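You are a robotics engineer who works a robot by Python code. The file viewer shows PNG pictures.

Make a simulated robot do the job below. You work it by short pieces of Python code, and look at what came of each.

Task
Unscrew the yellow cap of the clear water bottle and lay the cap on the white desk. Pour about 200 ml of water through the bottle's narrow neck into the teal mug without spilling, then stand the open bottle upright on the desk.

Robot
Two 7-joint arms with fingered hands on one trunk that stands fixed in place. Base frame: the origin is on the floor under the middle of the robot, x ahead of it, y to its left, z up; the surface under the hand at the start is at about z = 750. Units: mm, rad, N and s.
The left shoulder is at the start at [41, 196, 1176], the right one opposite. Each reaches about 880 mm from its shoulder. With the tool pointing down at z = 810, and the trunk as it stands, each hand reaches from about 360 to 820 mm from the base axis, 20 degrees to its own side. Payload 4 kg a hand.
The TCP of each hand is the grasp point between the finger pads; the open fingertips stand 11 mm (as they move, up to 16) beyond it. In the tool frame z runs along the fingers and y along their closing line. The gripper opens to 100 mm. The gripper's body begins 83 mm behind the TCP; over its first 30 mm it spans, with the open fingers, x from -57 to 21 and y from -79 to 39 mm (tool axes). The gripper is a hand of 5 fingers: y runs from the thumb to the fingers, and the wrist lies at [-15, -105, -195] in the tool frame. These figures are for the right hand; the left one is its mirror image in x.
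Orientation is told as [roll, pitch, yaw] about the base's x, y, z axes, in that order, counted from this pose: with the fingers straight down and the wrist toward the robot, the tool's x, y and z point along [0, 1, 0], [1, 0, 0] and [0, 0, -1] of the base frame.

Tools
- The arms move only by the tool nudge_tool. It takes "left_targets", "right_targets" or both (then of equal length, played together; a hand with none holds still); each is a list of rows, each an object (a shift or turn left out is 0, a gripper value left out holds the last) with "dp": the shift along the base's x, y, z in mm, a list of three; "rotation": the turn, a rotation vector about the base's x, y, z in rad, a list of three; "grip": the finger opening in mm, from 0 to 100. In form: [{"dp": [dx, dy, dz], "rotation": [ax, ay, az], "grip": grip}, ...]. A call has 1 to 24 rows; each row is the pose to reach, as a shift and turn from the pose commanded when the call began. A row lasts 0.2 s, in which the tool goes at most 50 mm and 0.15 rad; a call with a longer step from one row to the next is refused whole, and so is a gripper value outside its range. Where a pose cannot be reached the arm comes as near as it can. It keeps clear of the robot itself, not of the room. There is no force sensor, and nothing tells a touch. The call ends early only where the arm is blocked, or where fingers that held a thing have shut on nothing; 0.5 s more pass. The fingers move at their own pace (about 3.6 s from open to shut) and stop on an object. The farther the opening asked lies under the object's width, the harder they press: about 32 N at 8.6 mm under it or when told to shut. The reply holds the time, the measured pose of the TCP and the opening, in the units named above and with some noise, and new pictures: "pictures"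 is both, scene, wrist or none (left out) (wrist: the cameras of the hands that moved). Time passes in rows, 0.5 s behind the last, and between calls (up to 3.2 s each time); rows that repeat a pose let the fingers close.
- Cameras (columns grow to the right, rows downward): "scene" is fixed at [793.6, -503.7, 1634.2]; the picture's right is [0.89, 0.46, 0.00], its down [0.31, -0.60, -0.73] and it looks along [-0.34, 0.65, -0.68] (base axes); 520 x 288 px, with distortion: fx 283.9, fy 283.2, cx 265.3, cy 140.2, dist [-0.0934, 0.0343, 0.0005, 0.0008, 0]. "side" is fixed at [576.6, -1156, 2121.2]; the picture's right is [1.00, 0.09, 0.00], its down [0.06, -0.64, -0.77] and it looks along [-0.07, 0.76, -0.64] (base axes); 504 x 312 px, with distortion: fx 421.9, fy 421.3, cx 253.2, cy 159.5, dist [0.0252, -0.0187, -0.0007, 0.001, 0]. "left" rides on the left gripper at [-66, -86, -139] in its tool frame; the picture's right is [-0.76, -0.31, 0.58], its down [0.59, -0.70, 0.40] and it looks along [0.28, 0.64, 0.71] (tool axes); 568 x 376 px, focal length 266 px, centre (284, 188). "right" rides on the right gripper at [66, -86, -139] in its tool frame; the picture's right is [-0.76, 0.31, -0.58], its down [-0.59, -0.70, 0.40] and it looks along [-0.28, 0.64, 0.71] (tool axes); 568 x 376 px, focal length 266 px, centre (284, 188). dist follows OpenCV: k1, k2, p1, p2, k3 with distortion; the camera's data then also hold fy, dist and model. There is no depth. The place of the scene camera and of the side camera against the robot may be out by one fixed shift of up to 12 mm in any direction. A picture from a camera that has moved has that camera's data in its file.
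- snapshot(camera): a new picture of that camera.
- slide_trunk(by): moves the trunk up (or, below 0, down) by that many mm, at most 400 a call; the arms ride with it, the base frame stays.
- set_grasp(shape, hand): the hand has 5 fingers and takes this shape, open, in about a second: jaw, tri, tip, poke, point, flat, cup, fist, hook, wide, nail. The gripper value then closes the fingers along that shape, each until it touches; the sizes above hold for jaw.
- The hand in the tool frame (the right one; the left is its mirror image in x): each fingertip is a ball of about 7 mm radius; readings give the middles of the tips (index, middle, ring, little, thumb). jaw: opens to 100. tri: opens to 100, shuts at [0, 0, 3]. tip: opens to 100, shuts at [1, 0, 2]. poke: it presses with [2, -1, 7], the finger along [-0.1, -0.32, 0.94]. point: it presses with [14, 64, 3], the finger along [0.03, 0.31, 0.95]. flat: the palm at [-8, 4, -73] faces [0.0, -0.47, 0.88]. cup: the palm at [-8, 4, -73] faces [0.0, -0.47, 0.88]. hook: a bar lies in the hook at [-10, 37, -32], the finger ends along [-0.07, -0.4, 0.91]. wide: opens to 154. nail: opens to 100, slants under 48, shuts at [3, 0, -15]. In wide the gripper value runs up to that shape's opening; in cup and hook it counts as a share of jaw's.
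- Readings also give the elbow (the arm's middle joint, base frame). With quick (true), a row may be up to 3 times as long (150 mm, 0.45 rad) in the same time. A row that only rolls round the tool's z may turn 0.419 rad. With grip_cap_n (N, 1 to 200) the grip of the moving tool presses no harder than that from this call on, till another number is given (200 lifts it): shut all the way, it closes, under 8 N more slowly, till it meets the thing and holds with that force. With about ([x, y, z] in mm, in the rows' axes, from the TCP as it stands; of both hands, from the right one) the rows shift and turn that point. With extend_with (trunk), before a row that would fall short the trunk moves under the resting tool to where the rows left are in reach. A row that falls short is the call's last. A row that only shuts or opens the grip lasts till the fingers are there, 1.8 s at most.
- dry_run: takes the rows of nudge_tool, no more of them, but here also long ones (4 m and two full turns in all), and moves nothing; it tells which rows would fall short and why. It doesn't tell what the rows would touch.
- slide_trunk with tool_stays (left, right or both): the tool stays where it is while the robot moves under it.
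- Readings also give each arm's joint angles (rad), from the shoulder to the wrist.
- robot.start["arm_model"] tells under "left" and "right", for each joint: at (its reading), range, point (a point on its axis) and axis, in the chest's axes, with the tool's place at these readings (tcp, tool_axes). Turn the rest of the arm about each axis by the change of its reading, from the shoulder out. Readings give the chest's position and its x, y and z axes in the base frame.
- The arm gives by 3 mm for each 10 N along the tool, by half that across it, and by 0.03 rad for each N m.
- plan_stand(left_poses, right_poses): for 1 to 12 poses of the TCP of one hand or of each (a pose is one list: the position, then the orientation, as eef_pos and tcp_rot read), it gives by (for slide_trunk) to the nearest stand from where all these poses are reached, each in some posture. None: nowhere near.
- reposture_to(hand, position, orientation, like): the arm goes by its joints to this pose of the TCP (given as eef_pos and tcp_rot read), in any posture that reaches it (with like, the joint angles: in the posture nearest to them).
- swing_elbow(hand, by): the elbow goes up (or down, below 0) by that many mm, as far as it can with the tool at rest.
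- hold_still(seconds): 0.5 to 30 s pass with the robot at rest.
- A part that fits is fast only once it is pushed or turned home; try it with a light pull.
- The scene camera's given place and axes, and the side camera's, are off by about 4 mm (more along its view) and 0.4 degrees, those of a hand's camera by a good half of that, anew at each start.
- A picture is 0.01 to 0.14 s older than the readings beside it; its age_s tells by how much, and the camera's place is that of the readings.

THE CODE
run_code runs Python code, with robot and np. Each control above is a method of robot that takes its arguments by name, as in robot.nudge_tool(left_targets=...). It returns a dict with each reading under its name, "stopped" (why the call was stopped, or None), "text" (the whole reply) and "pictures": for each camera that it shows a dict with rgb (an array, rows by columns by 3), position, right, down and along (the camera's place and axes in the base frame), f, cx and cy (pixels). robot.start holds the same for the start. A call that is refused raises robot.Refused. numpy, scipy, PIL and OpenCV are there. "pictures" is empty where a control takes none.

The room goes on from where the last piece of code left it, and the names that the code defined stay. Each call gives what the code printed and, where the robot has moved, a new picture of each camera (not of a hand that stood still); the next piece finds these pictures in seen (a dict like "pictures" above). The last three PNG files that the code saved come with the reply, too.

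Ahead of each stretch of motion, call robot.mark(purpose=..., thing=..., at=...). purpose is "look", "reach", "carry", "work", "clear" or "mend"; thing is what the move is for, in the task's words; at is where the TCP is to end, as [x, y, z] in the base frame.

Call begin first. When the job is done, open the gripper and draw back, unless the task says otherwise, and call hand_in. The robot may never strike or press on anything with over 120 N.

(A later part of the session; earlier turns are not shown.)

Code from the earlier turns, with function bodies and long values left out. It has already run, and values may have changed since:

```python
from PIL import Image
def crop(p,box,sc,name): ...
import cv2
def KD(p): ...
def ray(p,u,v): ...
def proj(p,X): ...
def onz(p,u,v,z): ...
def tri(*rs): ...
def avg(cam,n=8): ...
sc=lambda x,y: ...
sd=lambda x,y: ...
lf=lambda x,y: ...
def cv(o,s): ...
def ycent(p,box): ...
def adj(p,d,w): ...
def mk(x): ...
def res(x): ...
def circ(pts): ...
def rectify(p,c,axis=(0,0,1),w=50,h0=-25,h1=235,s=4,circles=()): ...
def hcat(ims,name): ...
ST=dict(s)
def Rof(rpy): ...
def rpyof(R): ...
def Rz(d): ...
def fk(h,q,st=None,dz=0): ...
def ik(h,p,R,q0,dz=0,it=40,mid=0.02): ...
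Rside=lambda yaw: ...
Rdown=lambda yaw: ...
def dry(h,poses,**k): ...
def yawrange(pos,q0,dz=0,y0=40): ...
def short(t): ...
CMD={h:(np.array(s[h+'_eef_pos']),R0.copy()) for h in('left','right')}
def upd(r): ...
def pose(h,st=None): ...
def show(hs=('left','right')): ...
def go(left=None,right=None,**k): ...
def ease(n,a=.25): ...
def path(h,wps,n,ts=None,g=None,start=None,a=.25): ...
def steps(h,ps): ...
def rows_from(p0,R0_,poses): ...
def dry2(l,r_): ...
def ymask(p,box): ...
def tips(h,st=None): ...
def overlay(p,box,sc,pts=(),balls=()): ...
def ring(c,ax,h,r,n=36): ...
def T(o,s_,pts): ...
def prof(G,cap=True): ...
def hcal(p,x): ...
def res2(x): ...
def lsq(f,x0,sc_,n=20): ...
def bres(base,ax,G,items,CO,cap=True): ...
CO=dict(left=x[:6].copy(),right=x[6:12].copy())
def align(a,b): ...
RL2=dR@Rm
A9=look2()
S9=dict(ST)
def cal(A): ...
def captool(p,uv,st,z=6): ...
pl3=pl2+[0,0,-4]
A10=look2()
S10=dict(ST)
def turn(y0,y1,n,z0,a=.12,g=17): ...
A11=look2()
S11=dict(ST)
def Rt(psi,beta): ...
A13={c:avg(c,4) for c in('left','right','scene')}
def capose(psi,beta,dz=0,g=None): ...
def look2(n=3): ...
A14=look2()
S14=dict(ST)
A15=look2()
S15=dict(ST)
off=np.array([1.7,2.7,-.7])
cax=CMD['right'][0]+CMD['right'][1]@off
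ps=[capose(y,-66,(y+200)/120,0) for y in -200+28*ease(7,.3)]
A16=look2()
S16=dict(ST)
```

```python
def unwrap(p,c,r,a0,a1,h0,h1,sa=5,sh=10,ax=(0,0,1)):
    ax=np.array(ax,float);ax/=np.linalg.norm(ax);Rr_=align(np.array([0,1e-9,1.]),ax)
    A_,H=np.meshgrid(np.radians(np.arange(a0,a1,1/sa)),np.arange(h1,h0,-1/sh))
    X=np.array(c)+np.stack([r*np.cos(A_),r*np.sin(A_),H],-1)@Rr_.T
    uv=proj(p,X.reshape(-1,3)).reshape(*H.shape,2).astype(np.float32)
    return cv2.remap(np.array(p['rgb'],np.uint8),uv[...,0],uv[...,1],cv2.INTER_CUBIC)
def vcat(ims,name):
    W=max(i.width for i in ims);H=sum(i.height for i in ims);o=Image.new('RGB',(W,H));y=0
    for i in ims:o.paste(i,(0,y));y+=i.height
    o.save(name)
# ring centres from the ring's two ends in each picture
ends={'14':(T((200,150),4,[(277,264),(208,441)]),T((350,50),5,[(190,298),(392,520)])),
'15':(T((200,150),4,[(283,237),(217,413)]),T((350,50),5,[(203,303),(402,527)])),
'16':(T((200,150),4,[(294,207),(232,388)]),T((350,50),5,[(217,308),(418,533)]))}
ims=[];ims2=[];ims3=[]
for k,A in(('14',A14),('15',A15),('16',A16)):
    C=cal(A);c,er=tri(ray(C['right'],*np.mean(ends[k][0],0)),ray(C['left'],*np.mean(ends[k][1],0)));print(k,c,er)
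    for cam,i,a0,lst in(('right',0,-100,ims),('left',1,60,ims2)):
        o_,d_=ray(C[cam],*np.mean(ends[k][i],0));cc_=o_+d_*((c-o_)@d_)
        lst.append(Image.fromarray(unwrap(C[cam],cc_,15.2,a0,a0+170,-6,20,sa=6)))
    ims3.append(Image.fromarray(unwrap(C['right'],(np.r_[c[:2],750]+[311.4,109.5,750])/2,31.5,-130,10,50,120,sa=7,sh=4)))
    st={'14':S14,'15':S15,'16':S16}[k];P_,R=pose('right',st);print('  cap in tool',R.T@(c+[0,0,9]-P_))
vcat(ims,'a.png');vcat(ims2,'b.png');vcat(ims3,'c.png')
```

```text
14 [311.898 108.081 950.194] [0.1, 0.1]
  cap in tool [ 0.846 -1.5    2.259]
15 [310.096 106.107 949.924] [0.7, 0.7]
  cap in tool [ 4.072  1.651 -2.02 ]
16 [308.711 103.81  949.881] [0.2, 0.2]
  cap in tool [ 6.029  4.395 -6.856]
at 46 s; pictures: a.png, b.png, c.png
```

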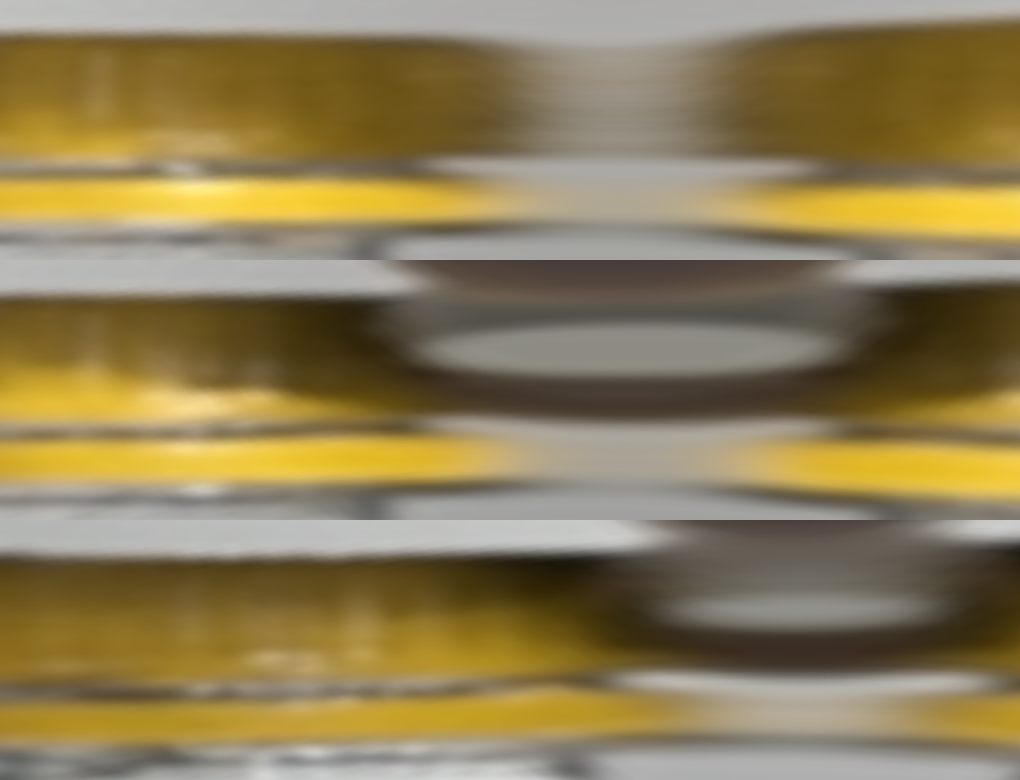

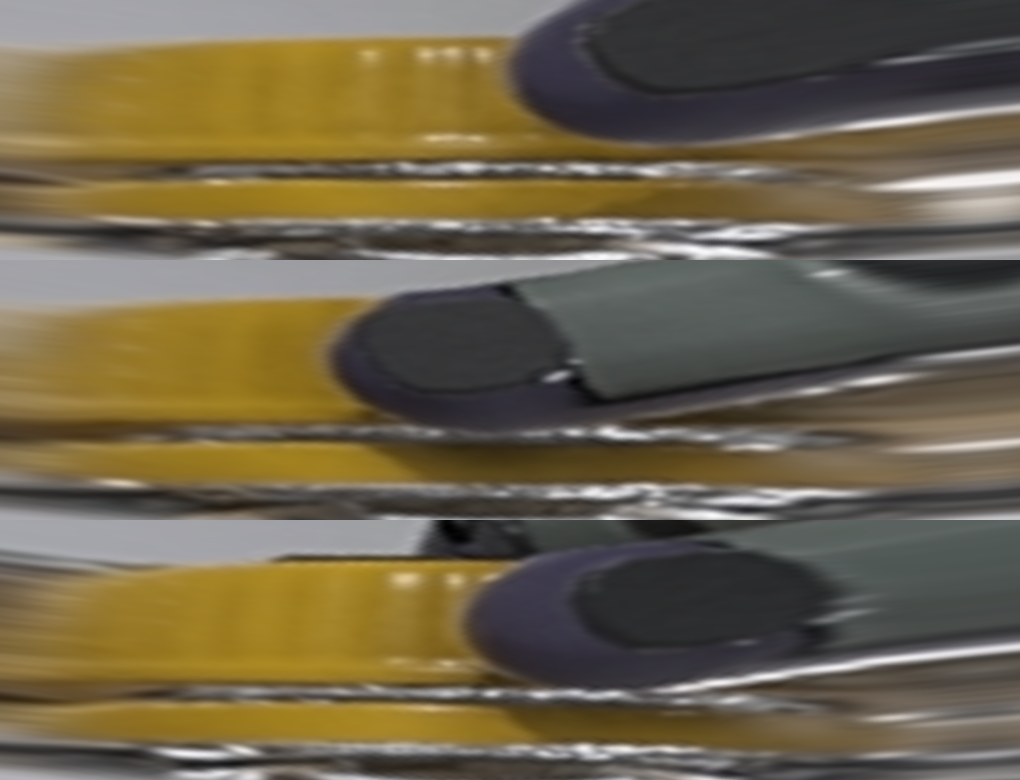

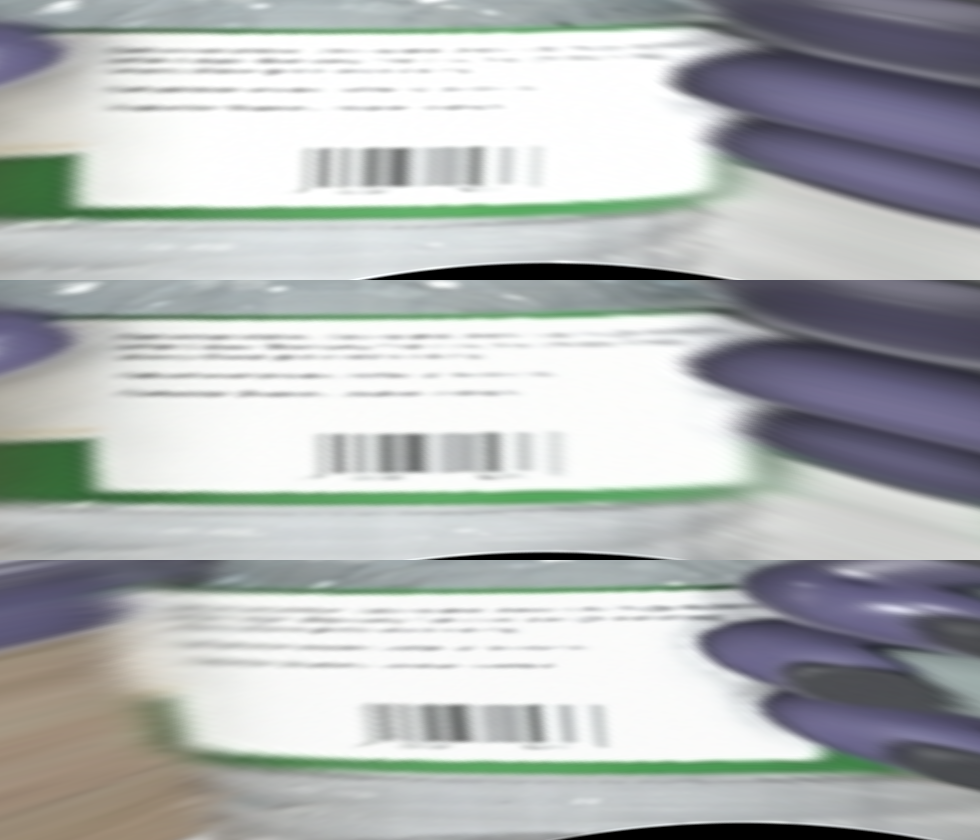

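```python
p,R=CMD['right'][:2]
robot.mark(purpose='mend',thing='yellow cap',at=[311,110,984])
ps=[(p,R,40)]+path('right',[([311,110,978],Rt(-180,-52)),([311,110,984],Rt(-205,-15))],9,ts=[.25,1],g=70,a=.2)
print(steps('right',ps))
r=go(right=ps)
r=robot.set_grasp(shape='tri',hand='right');upd(r);show();print(ST['right_fingertips'],ST['left_fingertips'])
A17={c:avg(c,4) for c in('left','right','scene')};S17=dict(ST)
hcat([rectify(p,[311.4,109,750],s=4,w=45,circles=[(215.5,14),(198,15.2),(110,31.7),(10,31.7)]) for p in cal(A17).values()],'c.png')
hcat([overlay(A13['left'],(370,70,480,180),6),overlay(A17['left'],(370,70,480,180),6)],'b.png')
```

```text
(np.float64(8.75246305299938), 0.15143292135322492)
Traceback (most recent call last):
  File "code40", line 6, in <module>
    r=go(right=ps)
  File "code11", line 21, in go
    r=robot.nudge_tool(**a,**k);upd(r)
Refused: row 4 steps farther than a row can; nothing moved
at 46 s; pictures: scene, side
```

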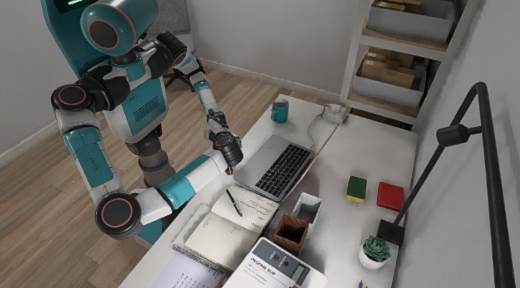

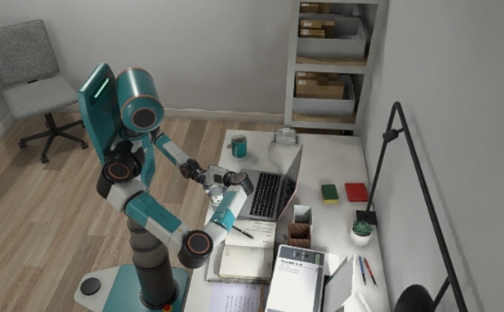

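```python
ps=[(p,R,40)]+path('right',[([311,110,978],Rt(-180,-52)),([311,110,984],Rt(-205,-15))],10,ts=[.25,1],g=70,a=.2)
print(steps('right',ps))
r=go(right=ps)
r=robot.set_grasp(shape='tri',hand='right');upd(r);show();print(ST['right_fingertips'],ST['left_fingertips'])
A17={c:avg(c,4) for c in('left','right','scene')};S17=dict(ST)
hcat([rectify(p,[311.4,109,750],s=4,w=45,circles=[(215.5,14),(198,15.2),(110,31.7),(10,31.7)]) for p in cal(A17).values()],'c.png')
hcat([overlay(A13['left'],(370,70,480,180),6),overlay(A17['left'],(370,70,480,180),6)],'b.png')
```

```text
(np.float64(7.452594695450172), 0.1380253664560399)
t 49.3 stopped None chest [21.2, 0.6, 1178.2]
right [312.  109.6 983.8] err [ 1.  -0.4 -0.2] [-0.    -0.001 -0.011] grip 71.9 elbow [371.1, -284.3, 1211.1] q [1.756, 0.346, -1.691, 1.967, -0.956, 0.988, 1.773]
t 50.2 stopped None chest [21.2, 0.6, 1178.2]
left [316.9  95.9 855.7] err [0.25  3.004 1.462] [-0.016  0.021 -0.001] grip 39.8 elbow [-75.9, 433.7, 957.1] q [-0.525, 0.791, -0.346, 2.175, 0.426, 0.269, 1.477]
right [311.9 109.5 983.7] err [ 0.9 -0.5 -0.3] [-0.    -0.001 -0.011] grip 98.0 elbow [372.1, -285.8, 1211.5] q [1.756, 0.346, -1.691, 1.967, -0.956, 0.988, 1.773]
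[[9.7, 55.2, 0.1], [-9.0, 52.4, 3.5], [-23.2, -15.9, -41.5], [-32.7, -15.8, -49.4], [-0.3, -58.0, 3.7]] [[-6.6, 28.9, 4.3], [10.4, 23.4, 3.2], [26.7, 27.0, -0.7], [42.0, 34.0, -13.1], [-1.1, -31.4, 2.8]]
at 50 s; pictures: scene, right, side, c.png, b.png
```

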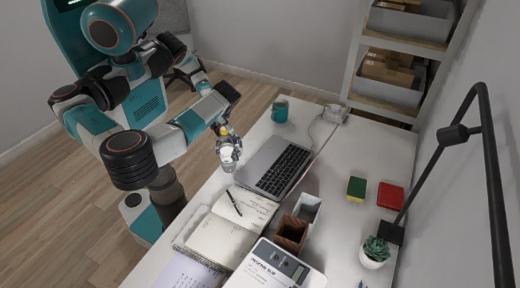

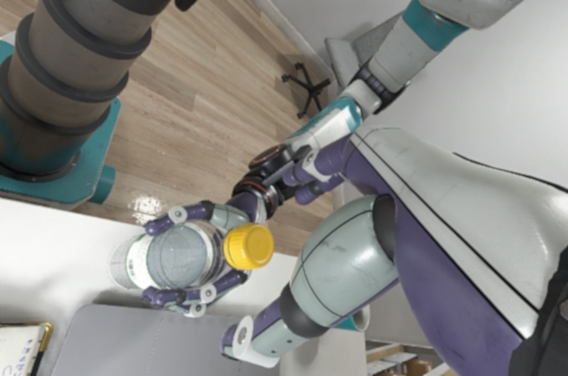

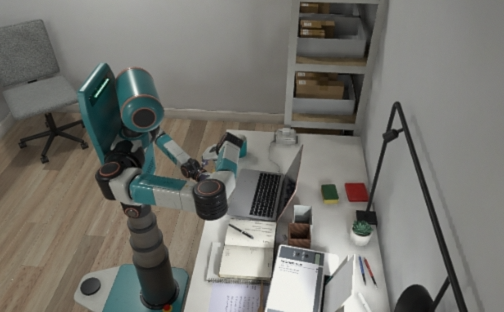

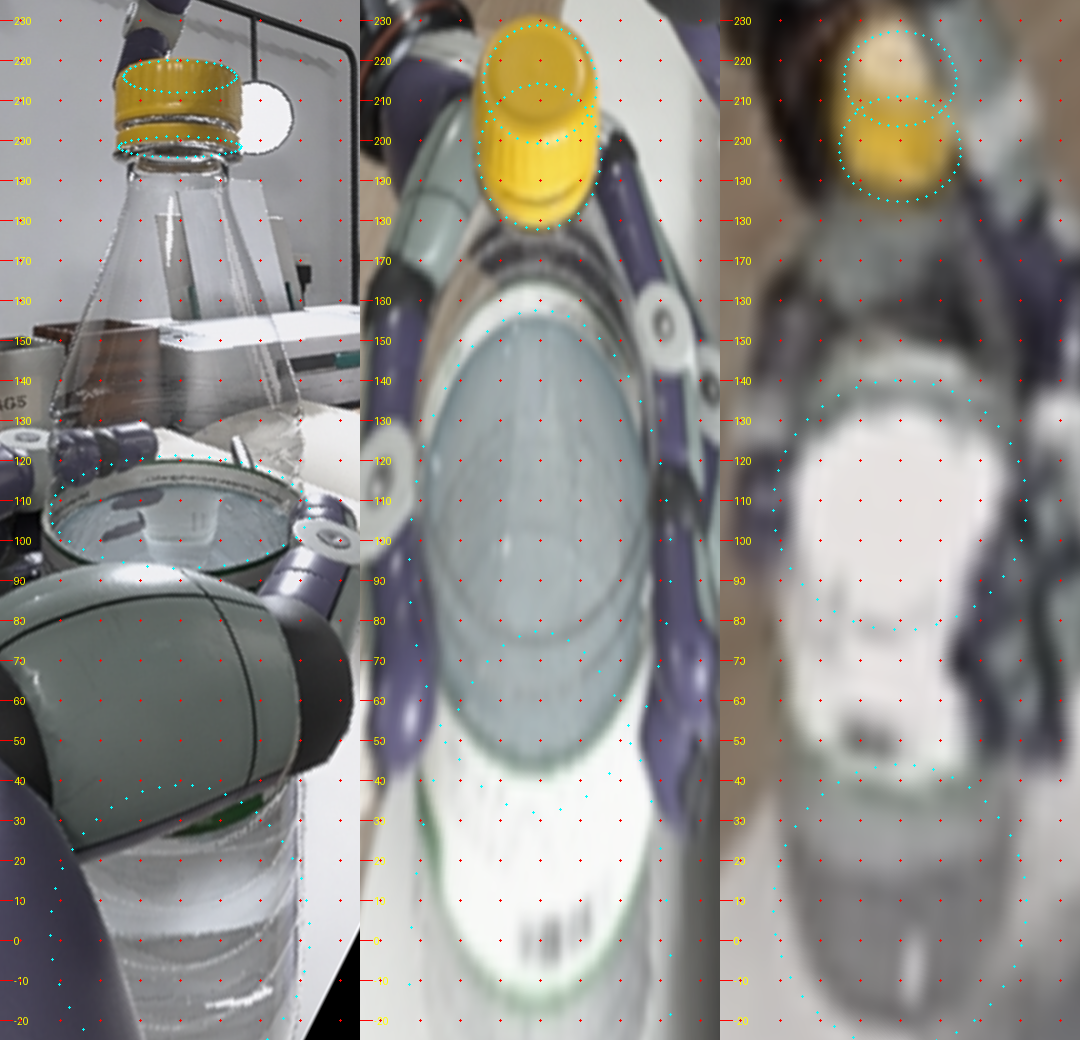

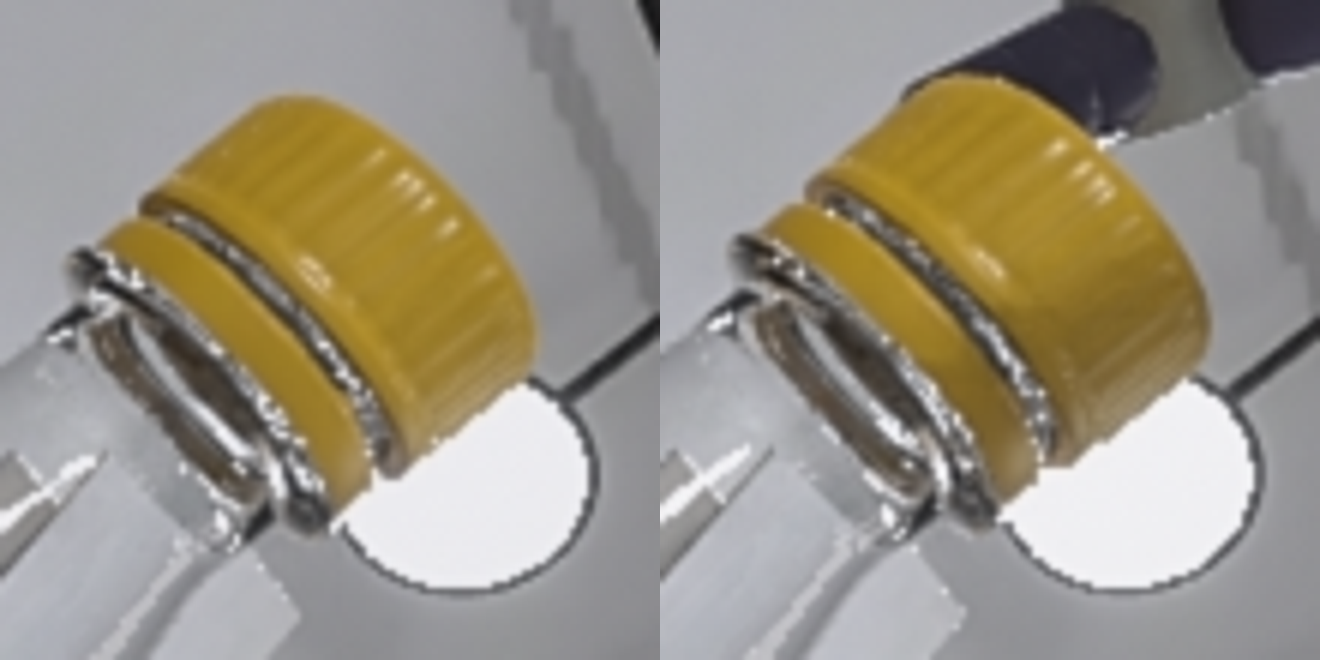

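```python
pc=np.array([310,110.5,963])
robot.mark(purpose='reach',thing='yellow cap',at=pc.tolist())
rr=path('right',[(pc,Rdown(-225))],8,g=42)
pl4=pl3+[0,0,-3]
l=path('left',[(pl4,RL2)],4,g=0)
r=go(left=l,right=rr);print(ST['right_fingertips'],ST['left_fingertips'])
off=np.array([0,0,3.5])
def look2(n=3):
    A={c:avg(c,n) for c in('left','right')};C=cal(A)
    bl=list(tips('right')[[0,1,4]]);p,R=pose('right');pts=ring(p+R@[0,0,3.5],[0,0,1],0,15.2)
    hcat([overlay(C['right'],(215,165,335,309),5,pts,bl),overlay(C['left'],(350,50,500,194),5,pts,bl)],'a.png');return A
A18=look2();S18=dict(ST)
def capx(A,st,zc=957.3):
    u=ymask(A['right'],(236,203,308,280));P_,R=pose('right',st);c=onz(hcal(A['right'],CO['right']),*u,zc);return u,c,R.T@(c-P_)
print(capx(A18,S18));print('before 2nd',capx(A9,S9));print('gripped 2nd',capx(A10,S10));print('turned 2nd',capx(A11,S11))
```

```text
t 52.3 stopped None chest [21.0, 0.6, 1178.3]
left [318.5  95.8 855.1] err [1.85  2.904 3.862] [-0.013  0.012 -0.001] grip 39.8 elbow [-73.3, 433.2, 957.3] q [-0.52, 0.791, -0.349, 2.169, 0.421, 0.276, 1.473]
right [310.  111.6 963.6] err [0.  1.1 0.6] [-0.006  0.001 -0.013] grip 40.7 elbow [374.0, -259.6, 1228.1] q [1.817, 0.279, -1.808, 1.918, -0.935, 0.908, 2.162]
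[[8.6, 28.0, 4.2], [-8.9, 28.2, 4.0], [-23.2, -15.8, -40.8], [-34.2, -15.8, -48.3], [0.0, -28.9, 3.3]] [[-6.6, 28.9, 4.3], [10.4, 23.4, 3.2], [27.7, 25.7, -0.1], [40.2, 32.6, -12.8], [-2.6, -31.0, 2.9]]
((270.82400960384155, 247.08371348539416), array([311.65 , 110.527, 957.3  ]), array([-0.465, -1.9  ,  6.303]))
before 2nd ((269.62795852133297, 244.18792052560752), array([312.365, 106.586, 957.3  ]), array([ 3.689, -2.549,  3.909]))
gripped 2nd ((268.90640870616687, 240.26368399838773), array([310.37 , 104.977, 957.3  ]), array([ 5.959, -2.157,  4.105]))
turned 2nd ((266.9211244979919, 238.22192771084337), array([308.887, 104.653, 957.3  ]), array([ 8.283, -1.142,  3.131]))
at 52 s; pictures: scene, right, side, a.png
```

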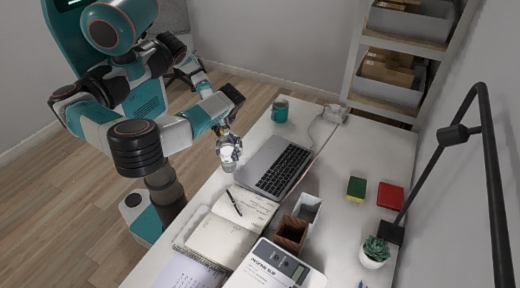

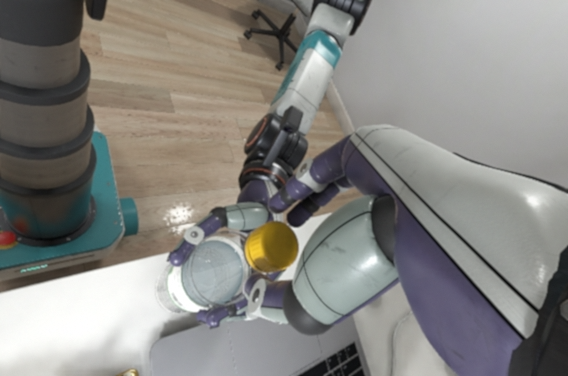

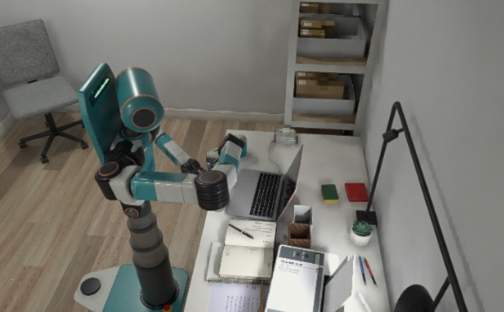

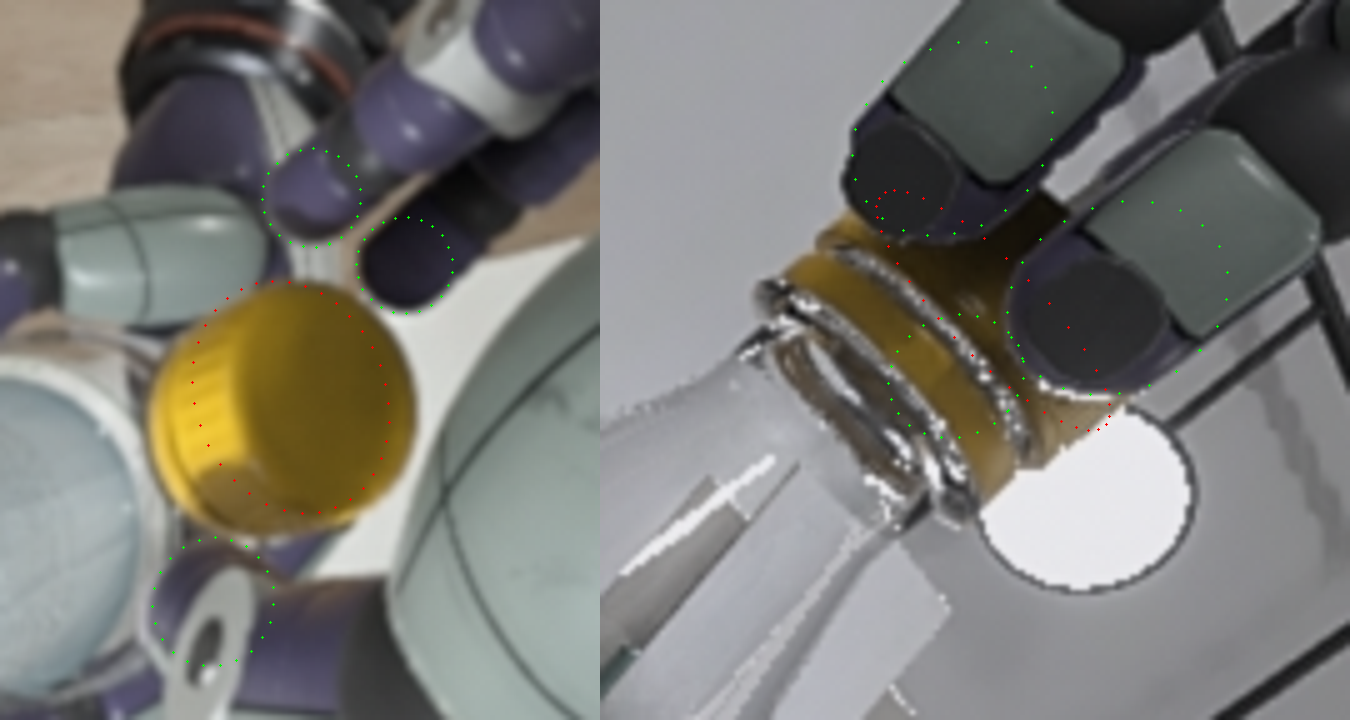

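```python
pc=pc+[1.8,.2,-.5]
r=go(right=[(pc,Rdown(-225),38),(pc,Rdown(-225),0)]);print(ST['right_fingertips']);show(['left'])
A19=look2();S19=dict(ST);print(capx(A19,S19))
def tipc(st=None):
    t=np.array((st or ST)['right_fingertips'])[[0,1,4]];return circ(t)[:2]
print(tipc())
```

```text
t 53.7 stopped None chest [21.0, 0.6, 1178.3]
right [311.9 111.1 964. ] err [0.1 0.4 1.5] [-0.003 -0.001 -0.012] grip 24.0 elbow [375.9, -262.7, 1227.8] q [1.813, 0.279, -1.808, 1.911, -0.934, 0.909, 2.157]
[[9.8, 19.3, 4.0], [-7.8, 17.7, 1.5], [-24.3, -17.8, -47.1], [-31.8, -17.1, -57.6], [1.0, -18.6, 2.7]]
t 53.7 stopped None chest [21.0, 0.6, 1178.3]
left [318.6  95.8 855.3] err [1.95  2.904 4.062] [-0.015  0.014  0.002] grip 39.2 elbow [-73.3, 433.2, 957.3] q [-0.522, 0.791, -0.347, 2.169, 0.422, 0.276, 1.473]
((270.67336346894353, 243.0005859701992), array([311.096, 108.646, 957.3  ]), array([ 2.282, -1.175,  6.706]))
(array([2.591, 1.002]), np.float64(19.666726866270317))
at 54 s; pictures: scene, right, side, a.png
```

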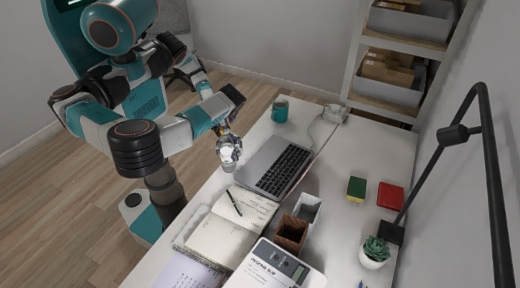

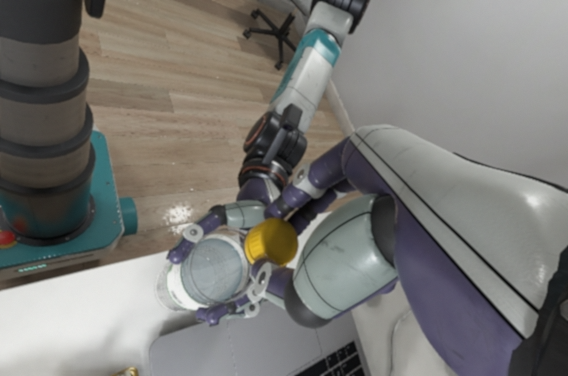

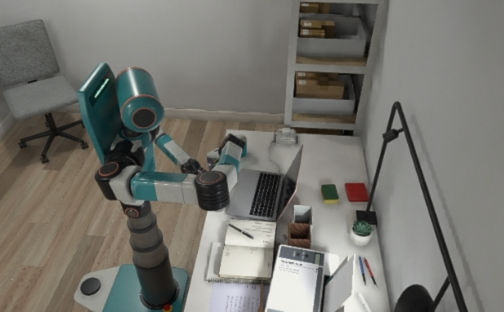

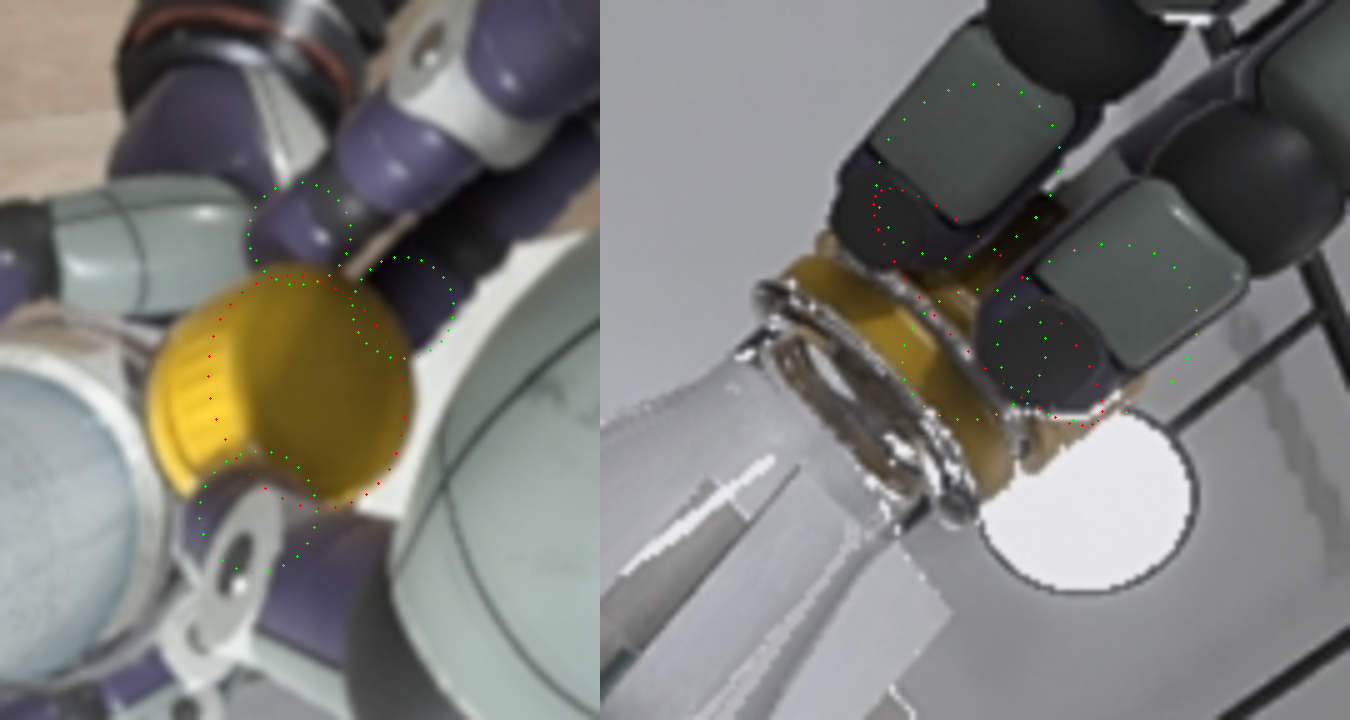

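```python
off=np.array([1.5,.5,0]);cax=pc+Rdown(-225)@off
robot.mark(purpose='work',thing='yellow cap',at=cax.tolist())
r=go(right=[capose(y,0,0,0) for y in -225+18*np.array([.02,.08,.2,.4,.6,.8,1])]);print(ST['right_fingertips']);show(['left'])
A20=look2();S20=dict(ST);print(capx(A20,S20),tipc())
hcat([overlay(A19['left'],(230,170,350,310),5),overlay(A20['left'],(230,170,350,310),5)],'c.png')
```

```text
t 55.6 stopped None chest [21.0, 0.4, 1178.3]
right [312.4 111.4 964. ] err [0.888 0.298 1.5  ] [-0.002 -0.004 -0.016] grip 23.2 elbow [381.1, -234.2, 1211.8] q [1.756, 0.202, -1.751, 1.789, -0.871, 1.143, 1.866]
[[8.5, 20.2, 3.7], [-9.7, 17.1, 2.4], [-23.1, -20.2, -54.8], [-31.9, -16.8, -63.0], [5.4, -19.5, 2.1]]
t 55.6 stopped None chest [21.0, 0.4, 1178.3]
left [317.8  94.2 855.2] err [1.15  1.304 3.962] [-0.014  0.015  0.005] grip 39.2 elbow [-75.1, 431.8, 956.3] q [-0.525, 0.782, -0.344, 2.173, 0.422, 0.271, 1.47]
((269.2561728395061, 239.60877544210877), array([310.271, 109.919, 957.3  ]), array([2.306, 1.213, 6.695])) (array([2.457, 0.701]), np.float64(20.414029975694334))
at 56 s; pictures: scene, right, side, a.png, c.png
```

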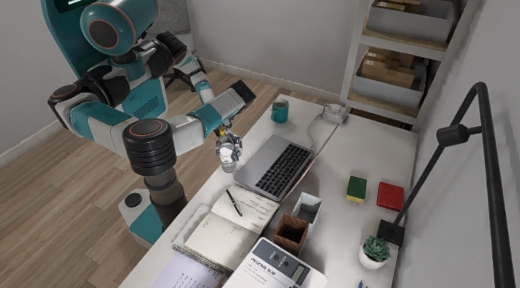

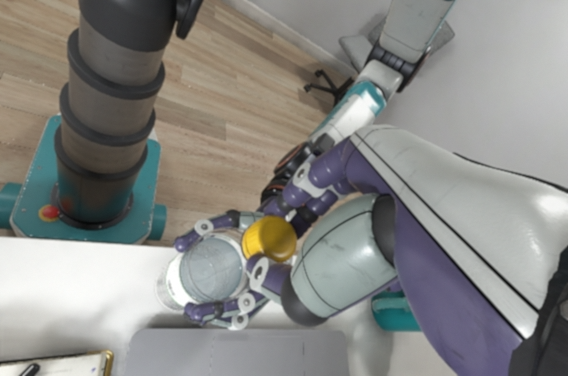

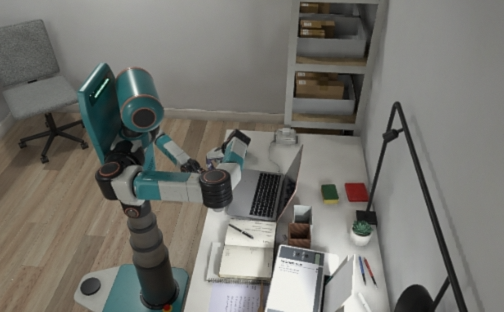

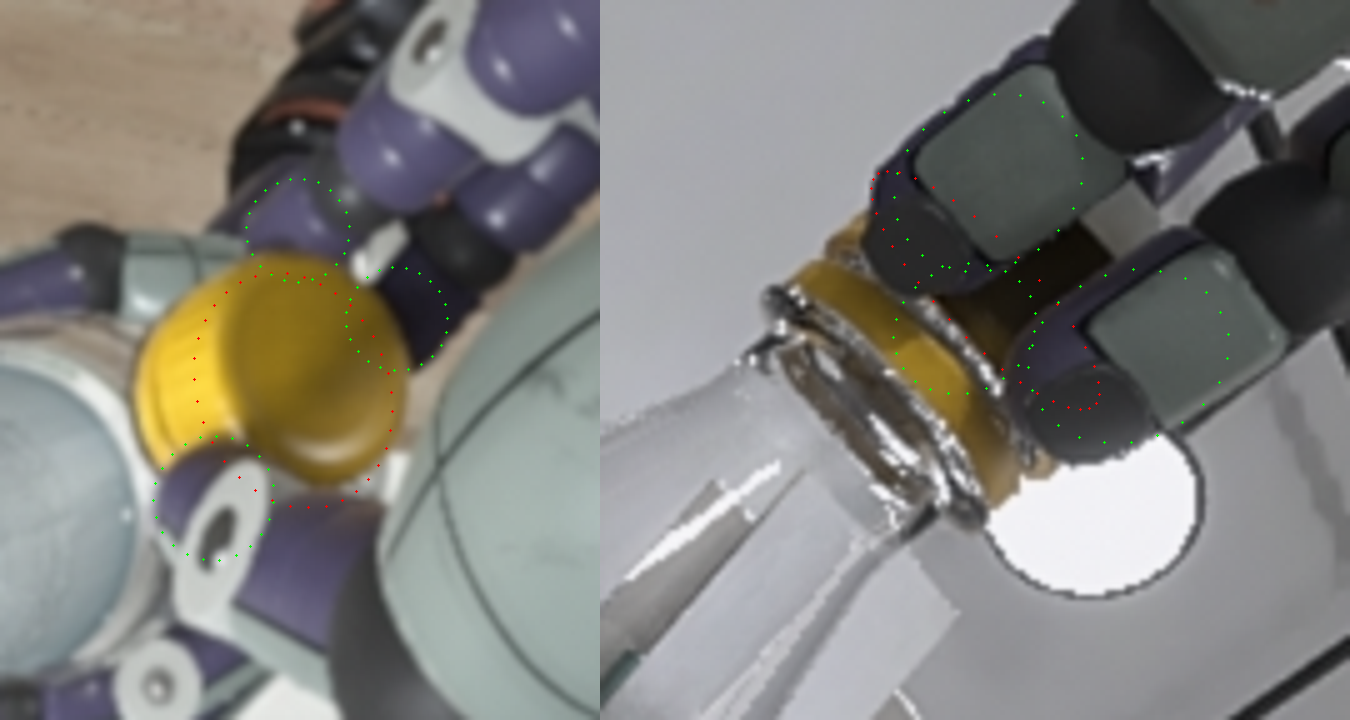

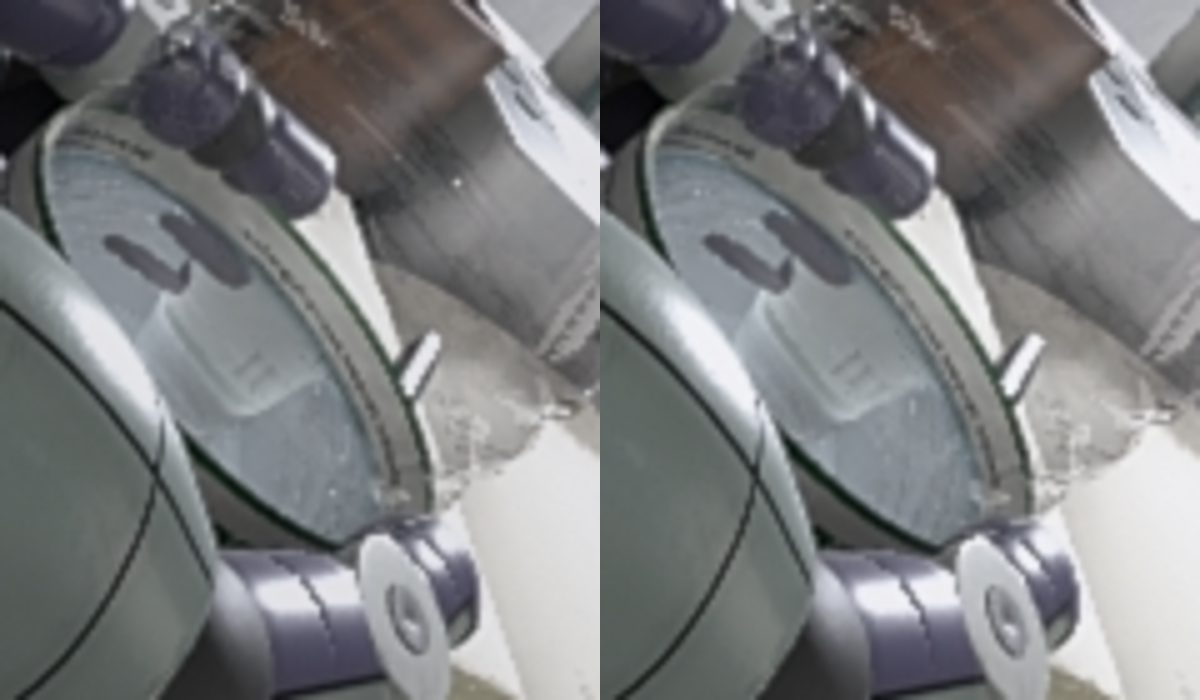

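```python
r=go(right=[capose(y,0,0,0) for y in -207+14*np.array([.2,.47,.75,1])]);print(ST['right_fingertips']);show(['left'])
A21=look2();S21=dict(ST);print(capx(A21,S21),tipc())
hcat([overlay(A20['left'],(230,170,350,310),5),overlay(A21['left'],(230,170,350,310),5)],'c.png')
```

```text
t 56.9 stopped None chest [21.0, 0.2, 1178.3]
right [311.7 110.7 964.1] err [ 0.49  -0.642  1.6  ] [ 0.     0.001 -0.023] grip 22.3 elbow [384.1, -211.9, 1201.4] q [1.733, 0.136, -1.724, 1.712, -0.85, 1.304, 1.67]
[[7.9, 20.3, 4.2], [-9.7, 17.1, 2.4], [-23.1, -20.2, -54.8], [-31.9, -16.8, -63.0], [5.1, -17.5, 2.0]]
t 56.9 stopped None chest [21.0, 0.2, 1178.3]
left [317.1  93.2 855.8] err [0.45  0.304 4.562] [-0.014  0.016  0.012] grip 39.6 elbow [-77.2, 432.0, 954.3] q [-0.531, 0.773, -0.34, 2.175, 0.422, 0.267, 1.464]
((269.0241508122665, 238.57266962036311), array([308.501, 107.465, 957.3  ]), array([3.925, 2.294, 6.802])) (array([2.187, 1.719]), np.float64(19.438899427662474))
at 57 s; pictures: scene, right, side, a.png, c.png
```

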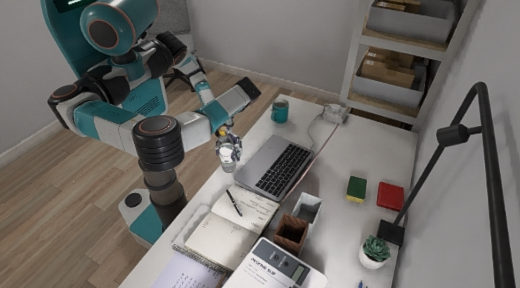

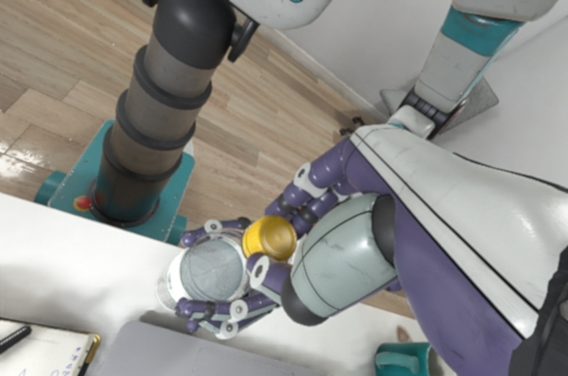

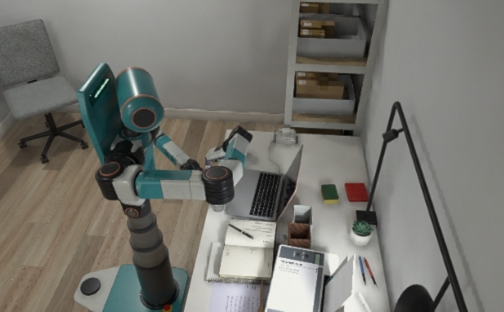

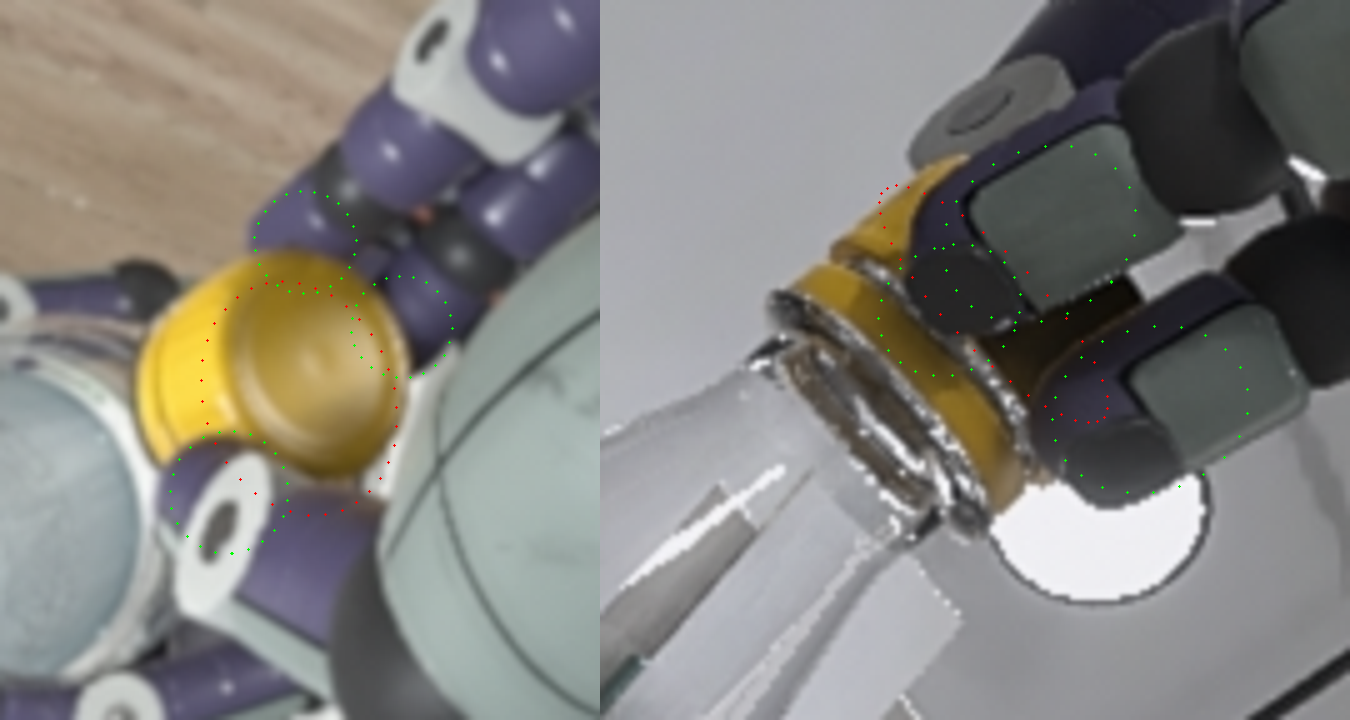

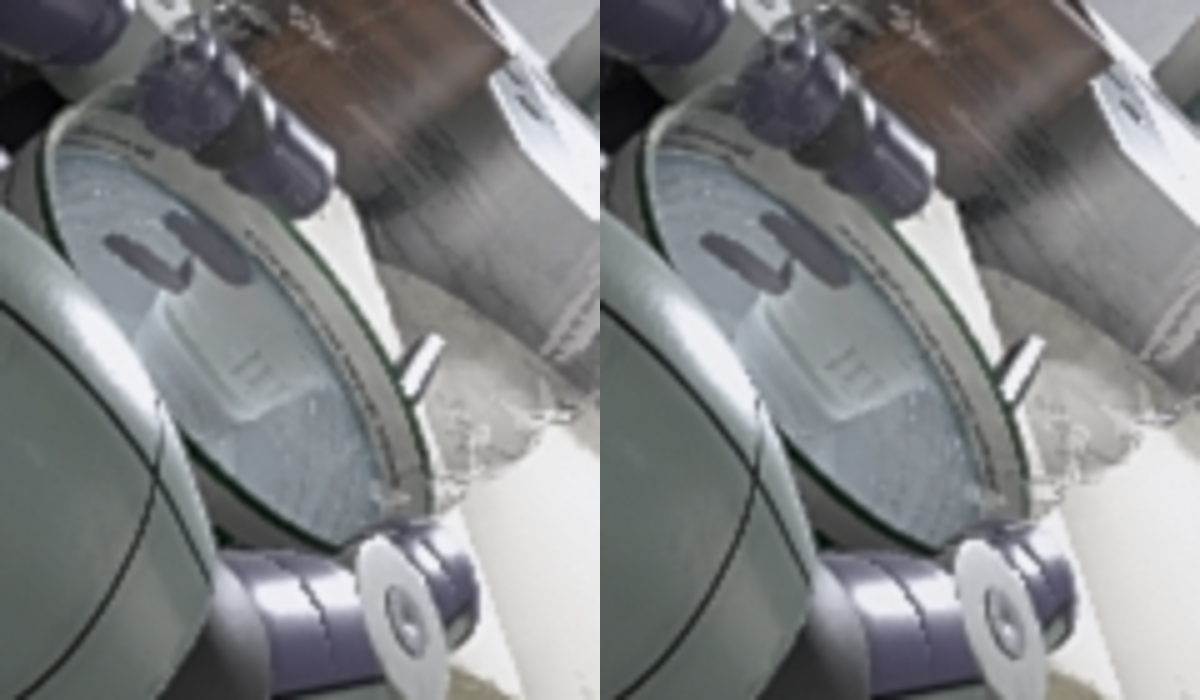

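```python
r=go(right=[capose(y,0,0,0) for y in -193+17*np.array([.15,.36,.58,.8,1])]);print(ST['right_fingertips']);show(['left'])
A22=look2();S22=dict(ST);print(capx(A22,S22),tipc())
hcat([overlay(A21['left'],(230,170,350,310),5),overlay(A22['left'],(230,170,350,310),5)],'c.png')
```

```text
t 58.5 stopped None chest [21.1, 0.6, 1178.2]
right [311.4 112.6 962.2] err [ 0.62   1.076 -0.3  ] [-0.003 -0.002 -0.007] grip 19.3 elbow [387.5, -178.0, 1200.7] q [1.721, 0.042, -1.712, 1.623, -0.855, 1.496, 1.436]
[[8.5, 17.6, 3.5], [-12.1, 18.1, 2.3], [-23.1, -20.2, -54.8], [-31.9, -16.8, -63.0], [-6.3, -17.9, 2.5]]
t 58.5 stopped None chest [21.1, 0.6, 1178.2]
left [317.4  96.4 854.8] err [0.75  3.504 3.562] [-0.018  0.014  0.001] grip 39.8 elbow [-74.1, 434.6, 953.0] q [-0.522, 0.792, -0.349, 2.169, 0.424, 0.278, 1.475]
((275.06522073527145, 244.54230118443314), array([310.784, 113.674, 957.3  ]), array([-1.125,  0.558,  4.896])) (array([-2.203,  1.227]), np.float64(19.560984586895483))
at 59 s; pictures: scene, right, side, a.png, c.png
```

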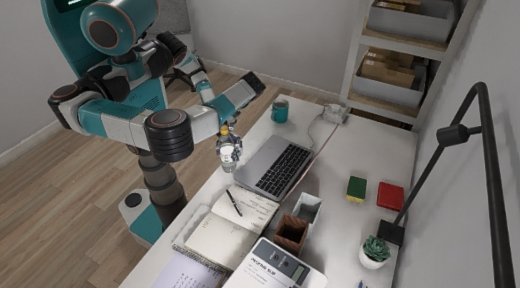

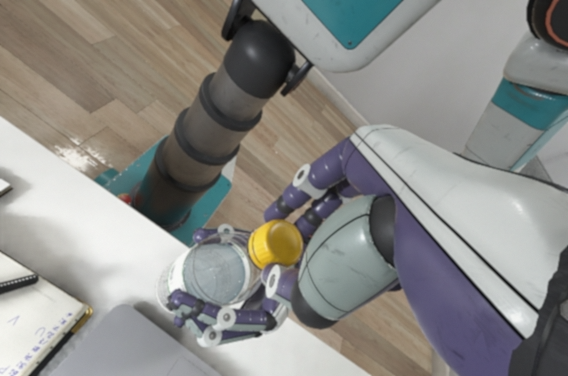

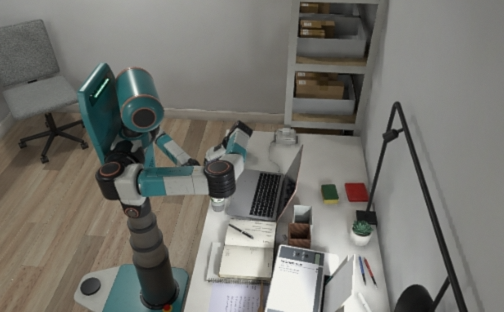

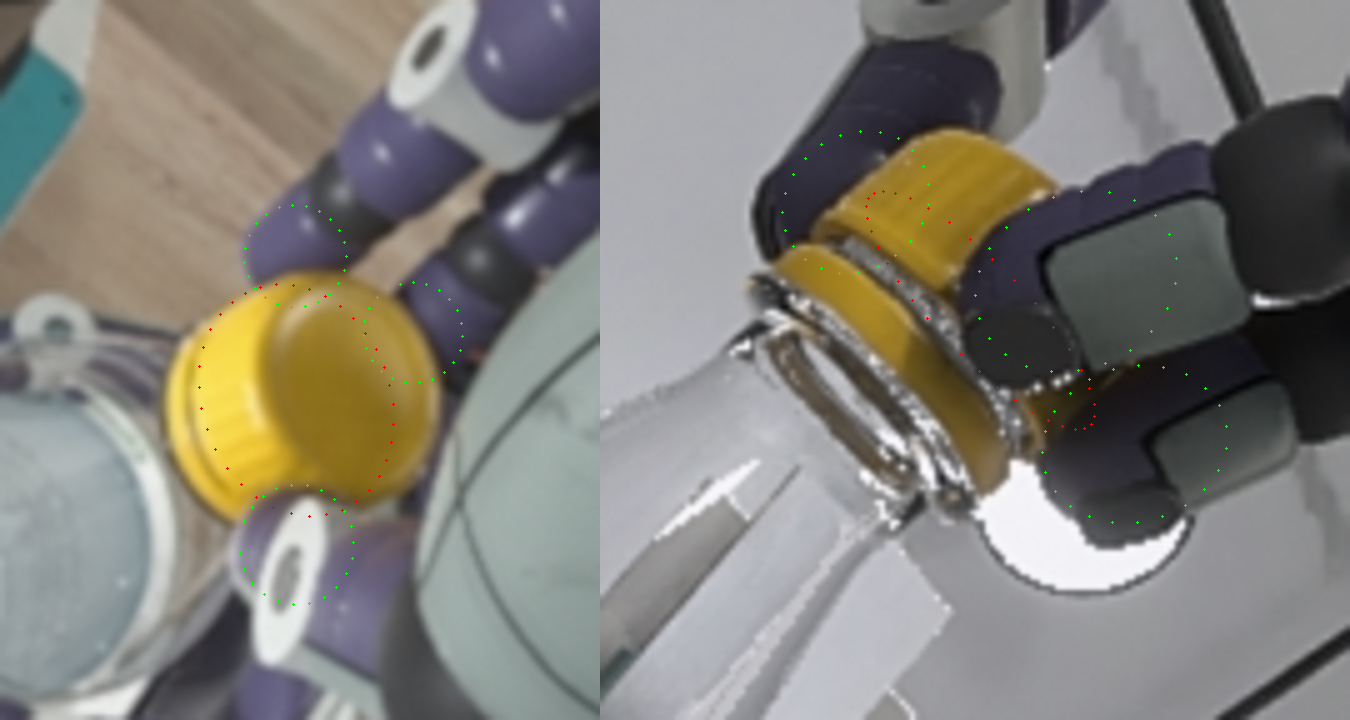

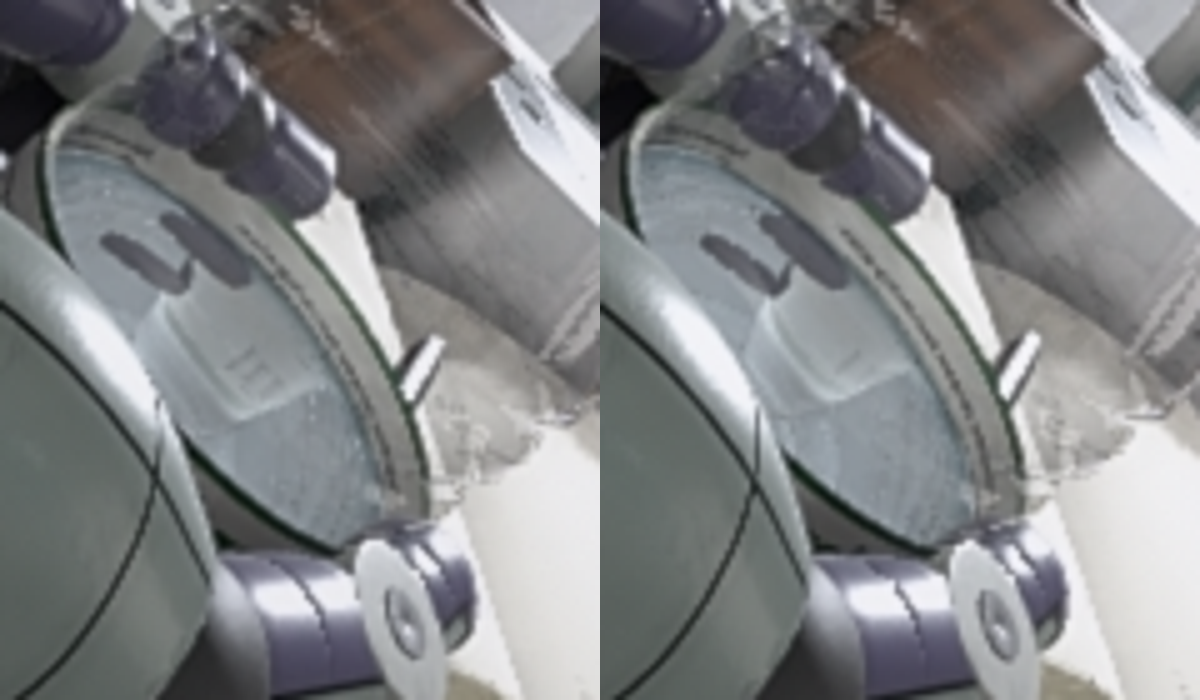

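```python
off=np.array([-1.8,.9,0]);c0=CMD['right'][0]+CMD['right'][1]@off;c1=np.array([310.8,109.8,c0[2]+.8]);print(c0)
ps=[]
for i,y in enumerate(-176+106*ease(16,.15)):
    cax=c0+(c1-c0)*min(1,(i+1)/4);ps.append(capose(y,0,(y+176)/115,0))
r=go(right=ps);print(ST['right_fingertips']);show(['left'])
A23=look2();S23=dict(ST);print(tipc())
```

```text
[309.757 113.257 962.5  ]
t 62.2 stopped None chest [20.3, -0.4, 1178.1]
right [311.9 111.4 964.2] err [-0.284  0.139 -0.022] [ 0.007  0.007 -0.008] grip 20.3 elbow [367.1, -89.6, 1218.0] q [1.791, -0.225, -1.714, 1.799, -1.403, 2.002, 0.098]
[[9.6, 18.4, 4.3], [-8.9, 17.9, 3.2], [-23.1, -20.2, -54.8], [-31.9, -16.8, -63.0], [0.0, -18.8, 1.9]]
t 62.2 stopped None chest [20.3, -0.4, 1178.1]
left [318.3  95.3 855.2] err [1.65  2.404 3.962] [-0.012  0.018 -0.   ] grip 39.8 elbow [-75.9, 433.6, 954.2] q [-0.517, 0.791, -0.349, 2.173, 0.424, 0.269, 1.475]
(array([0.818, 0.828]), np.float64(19.644613401031375))
at 62 s; pictures: scene, right, side, a.png
```

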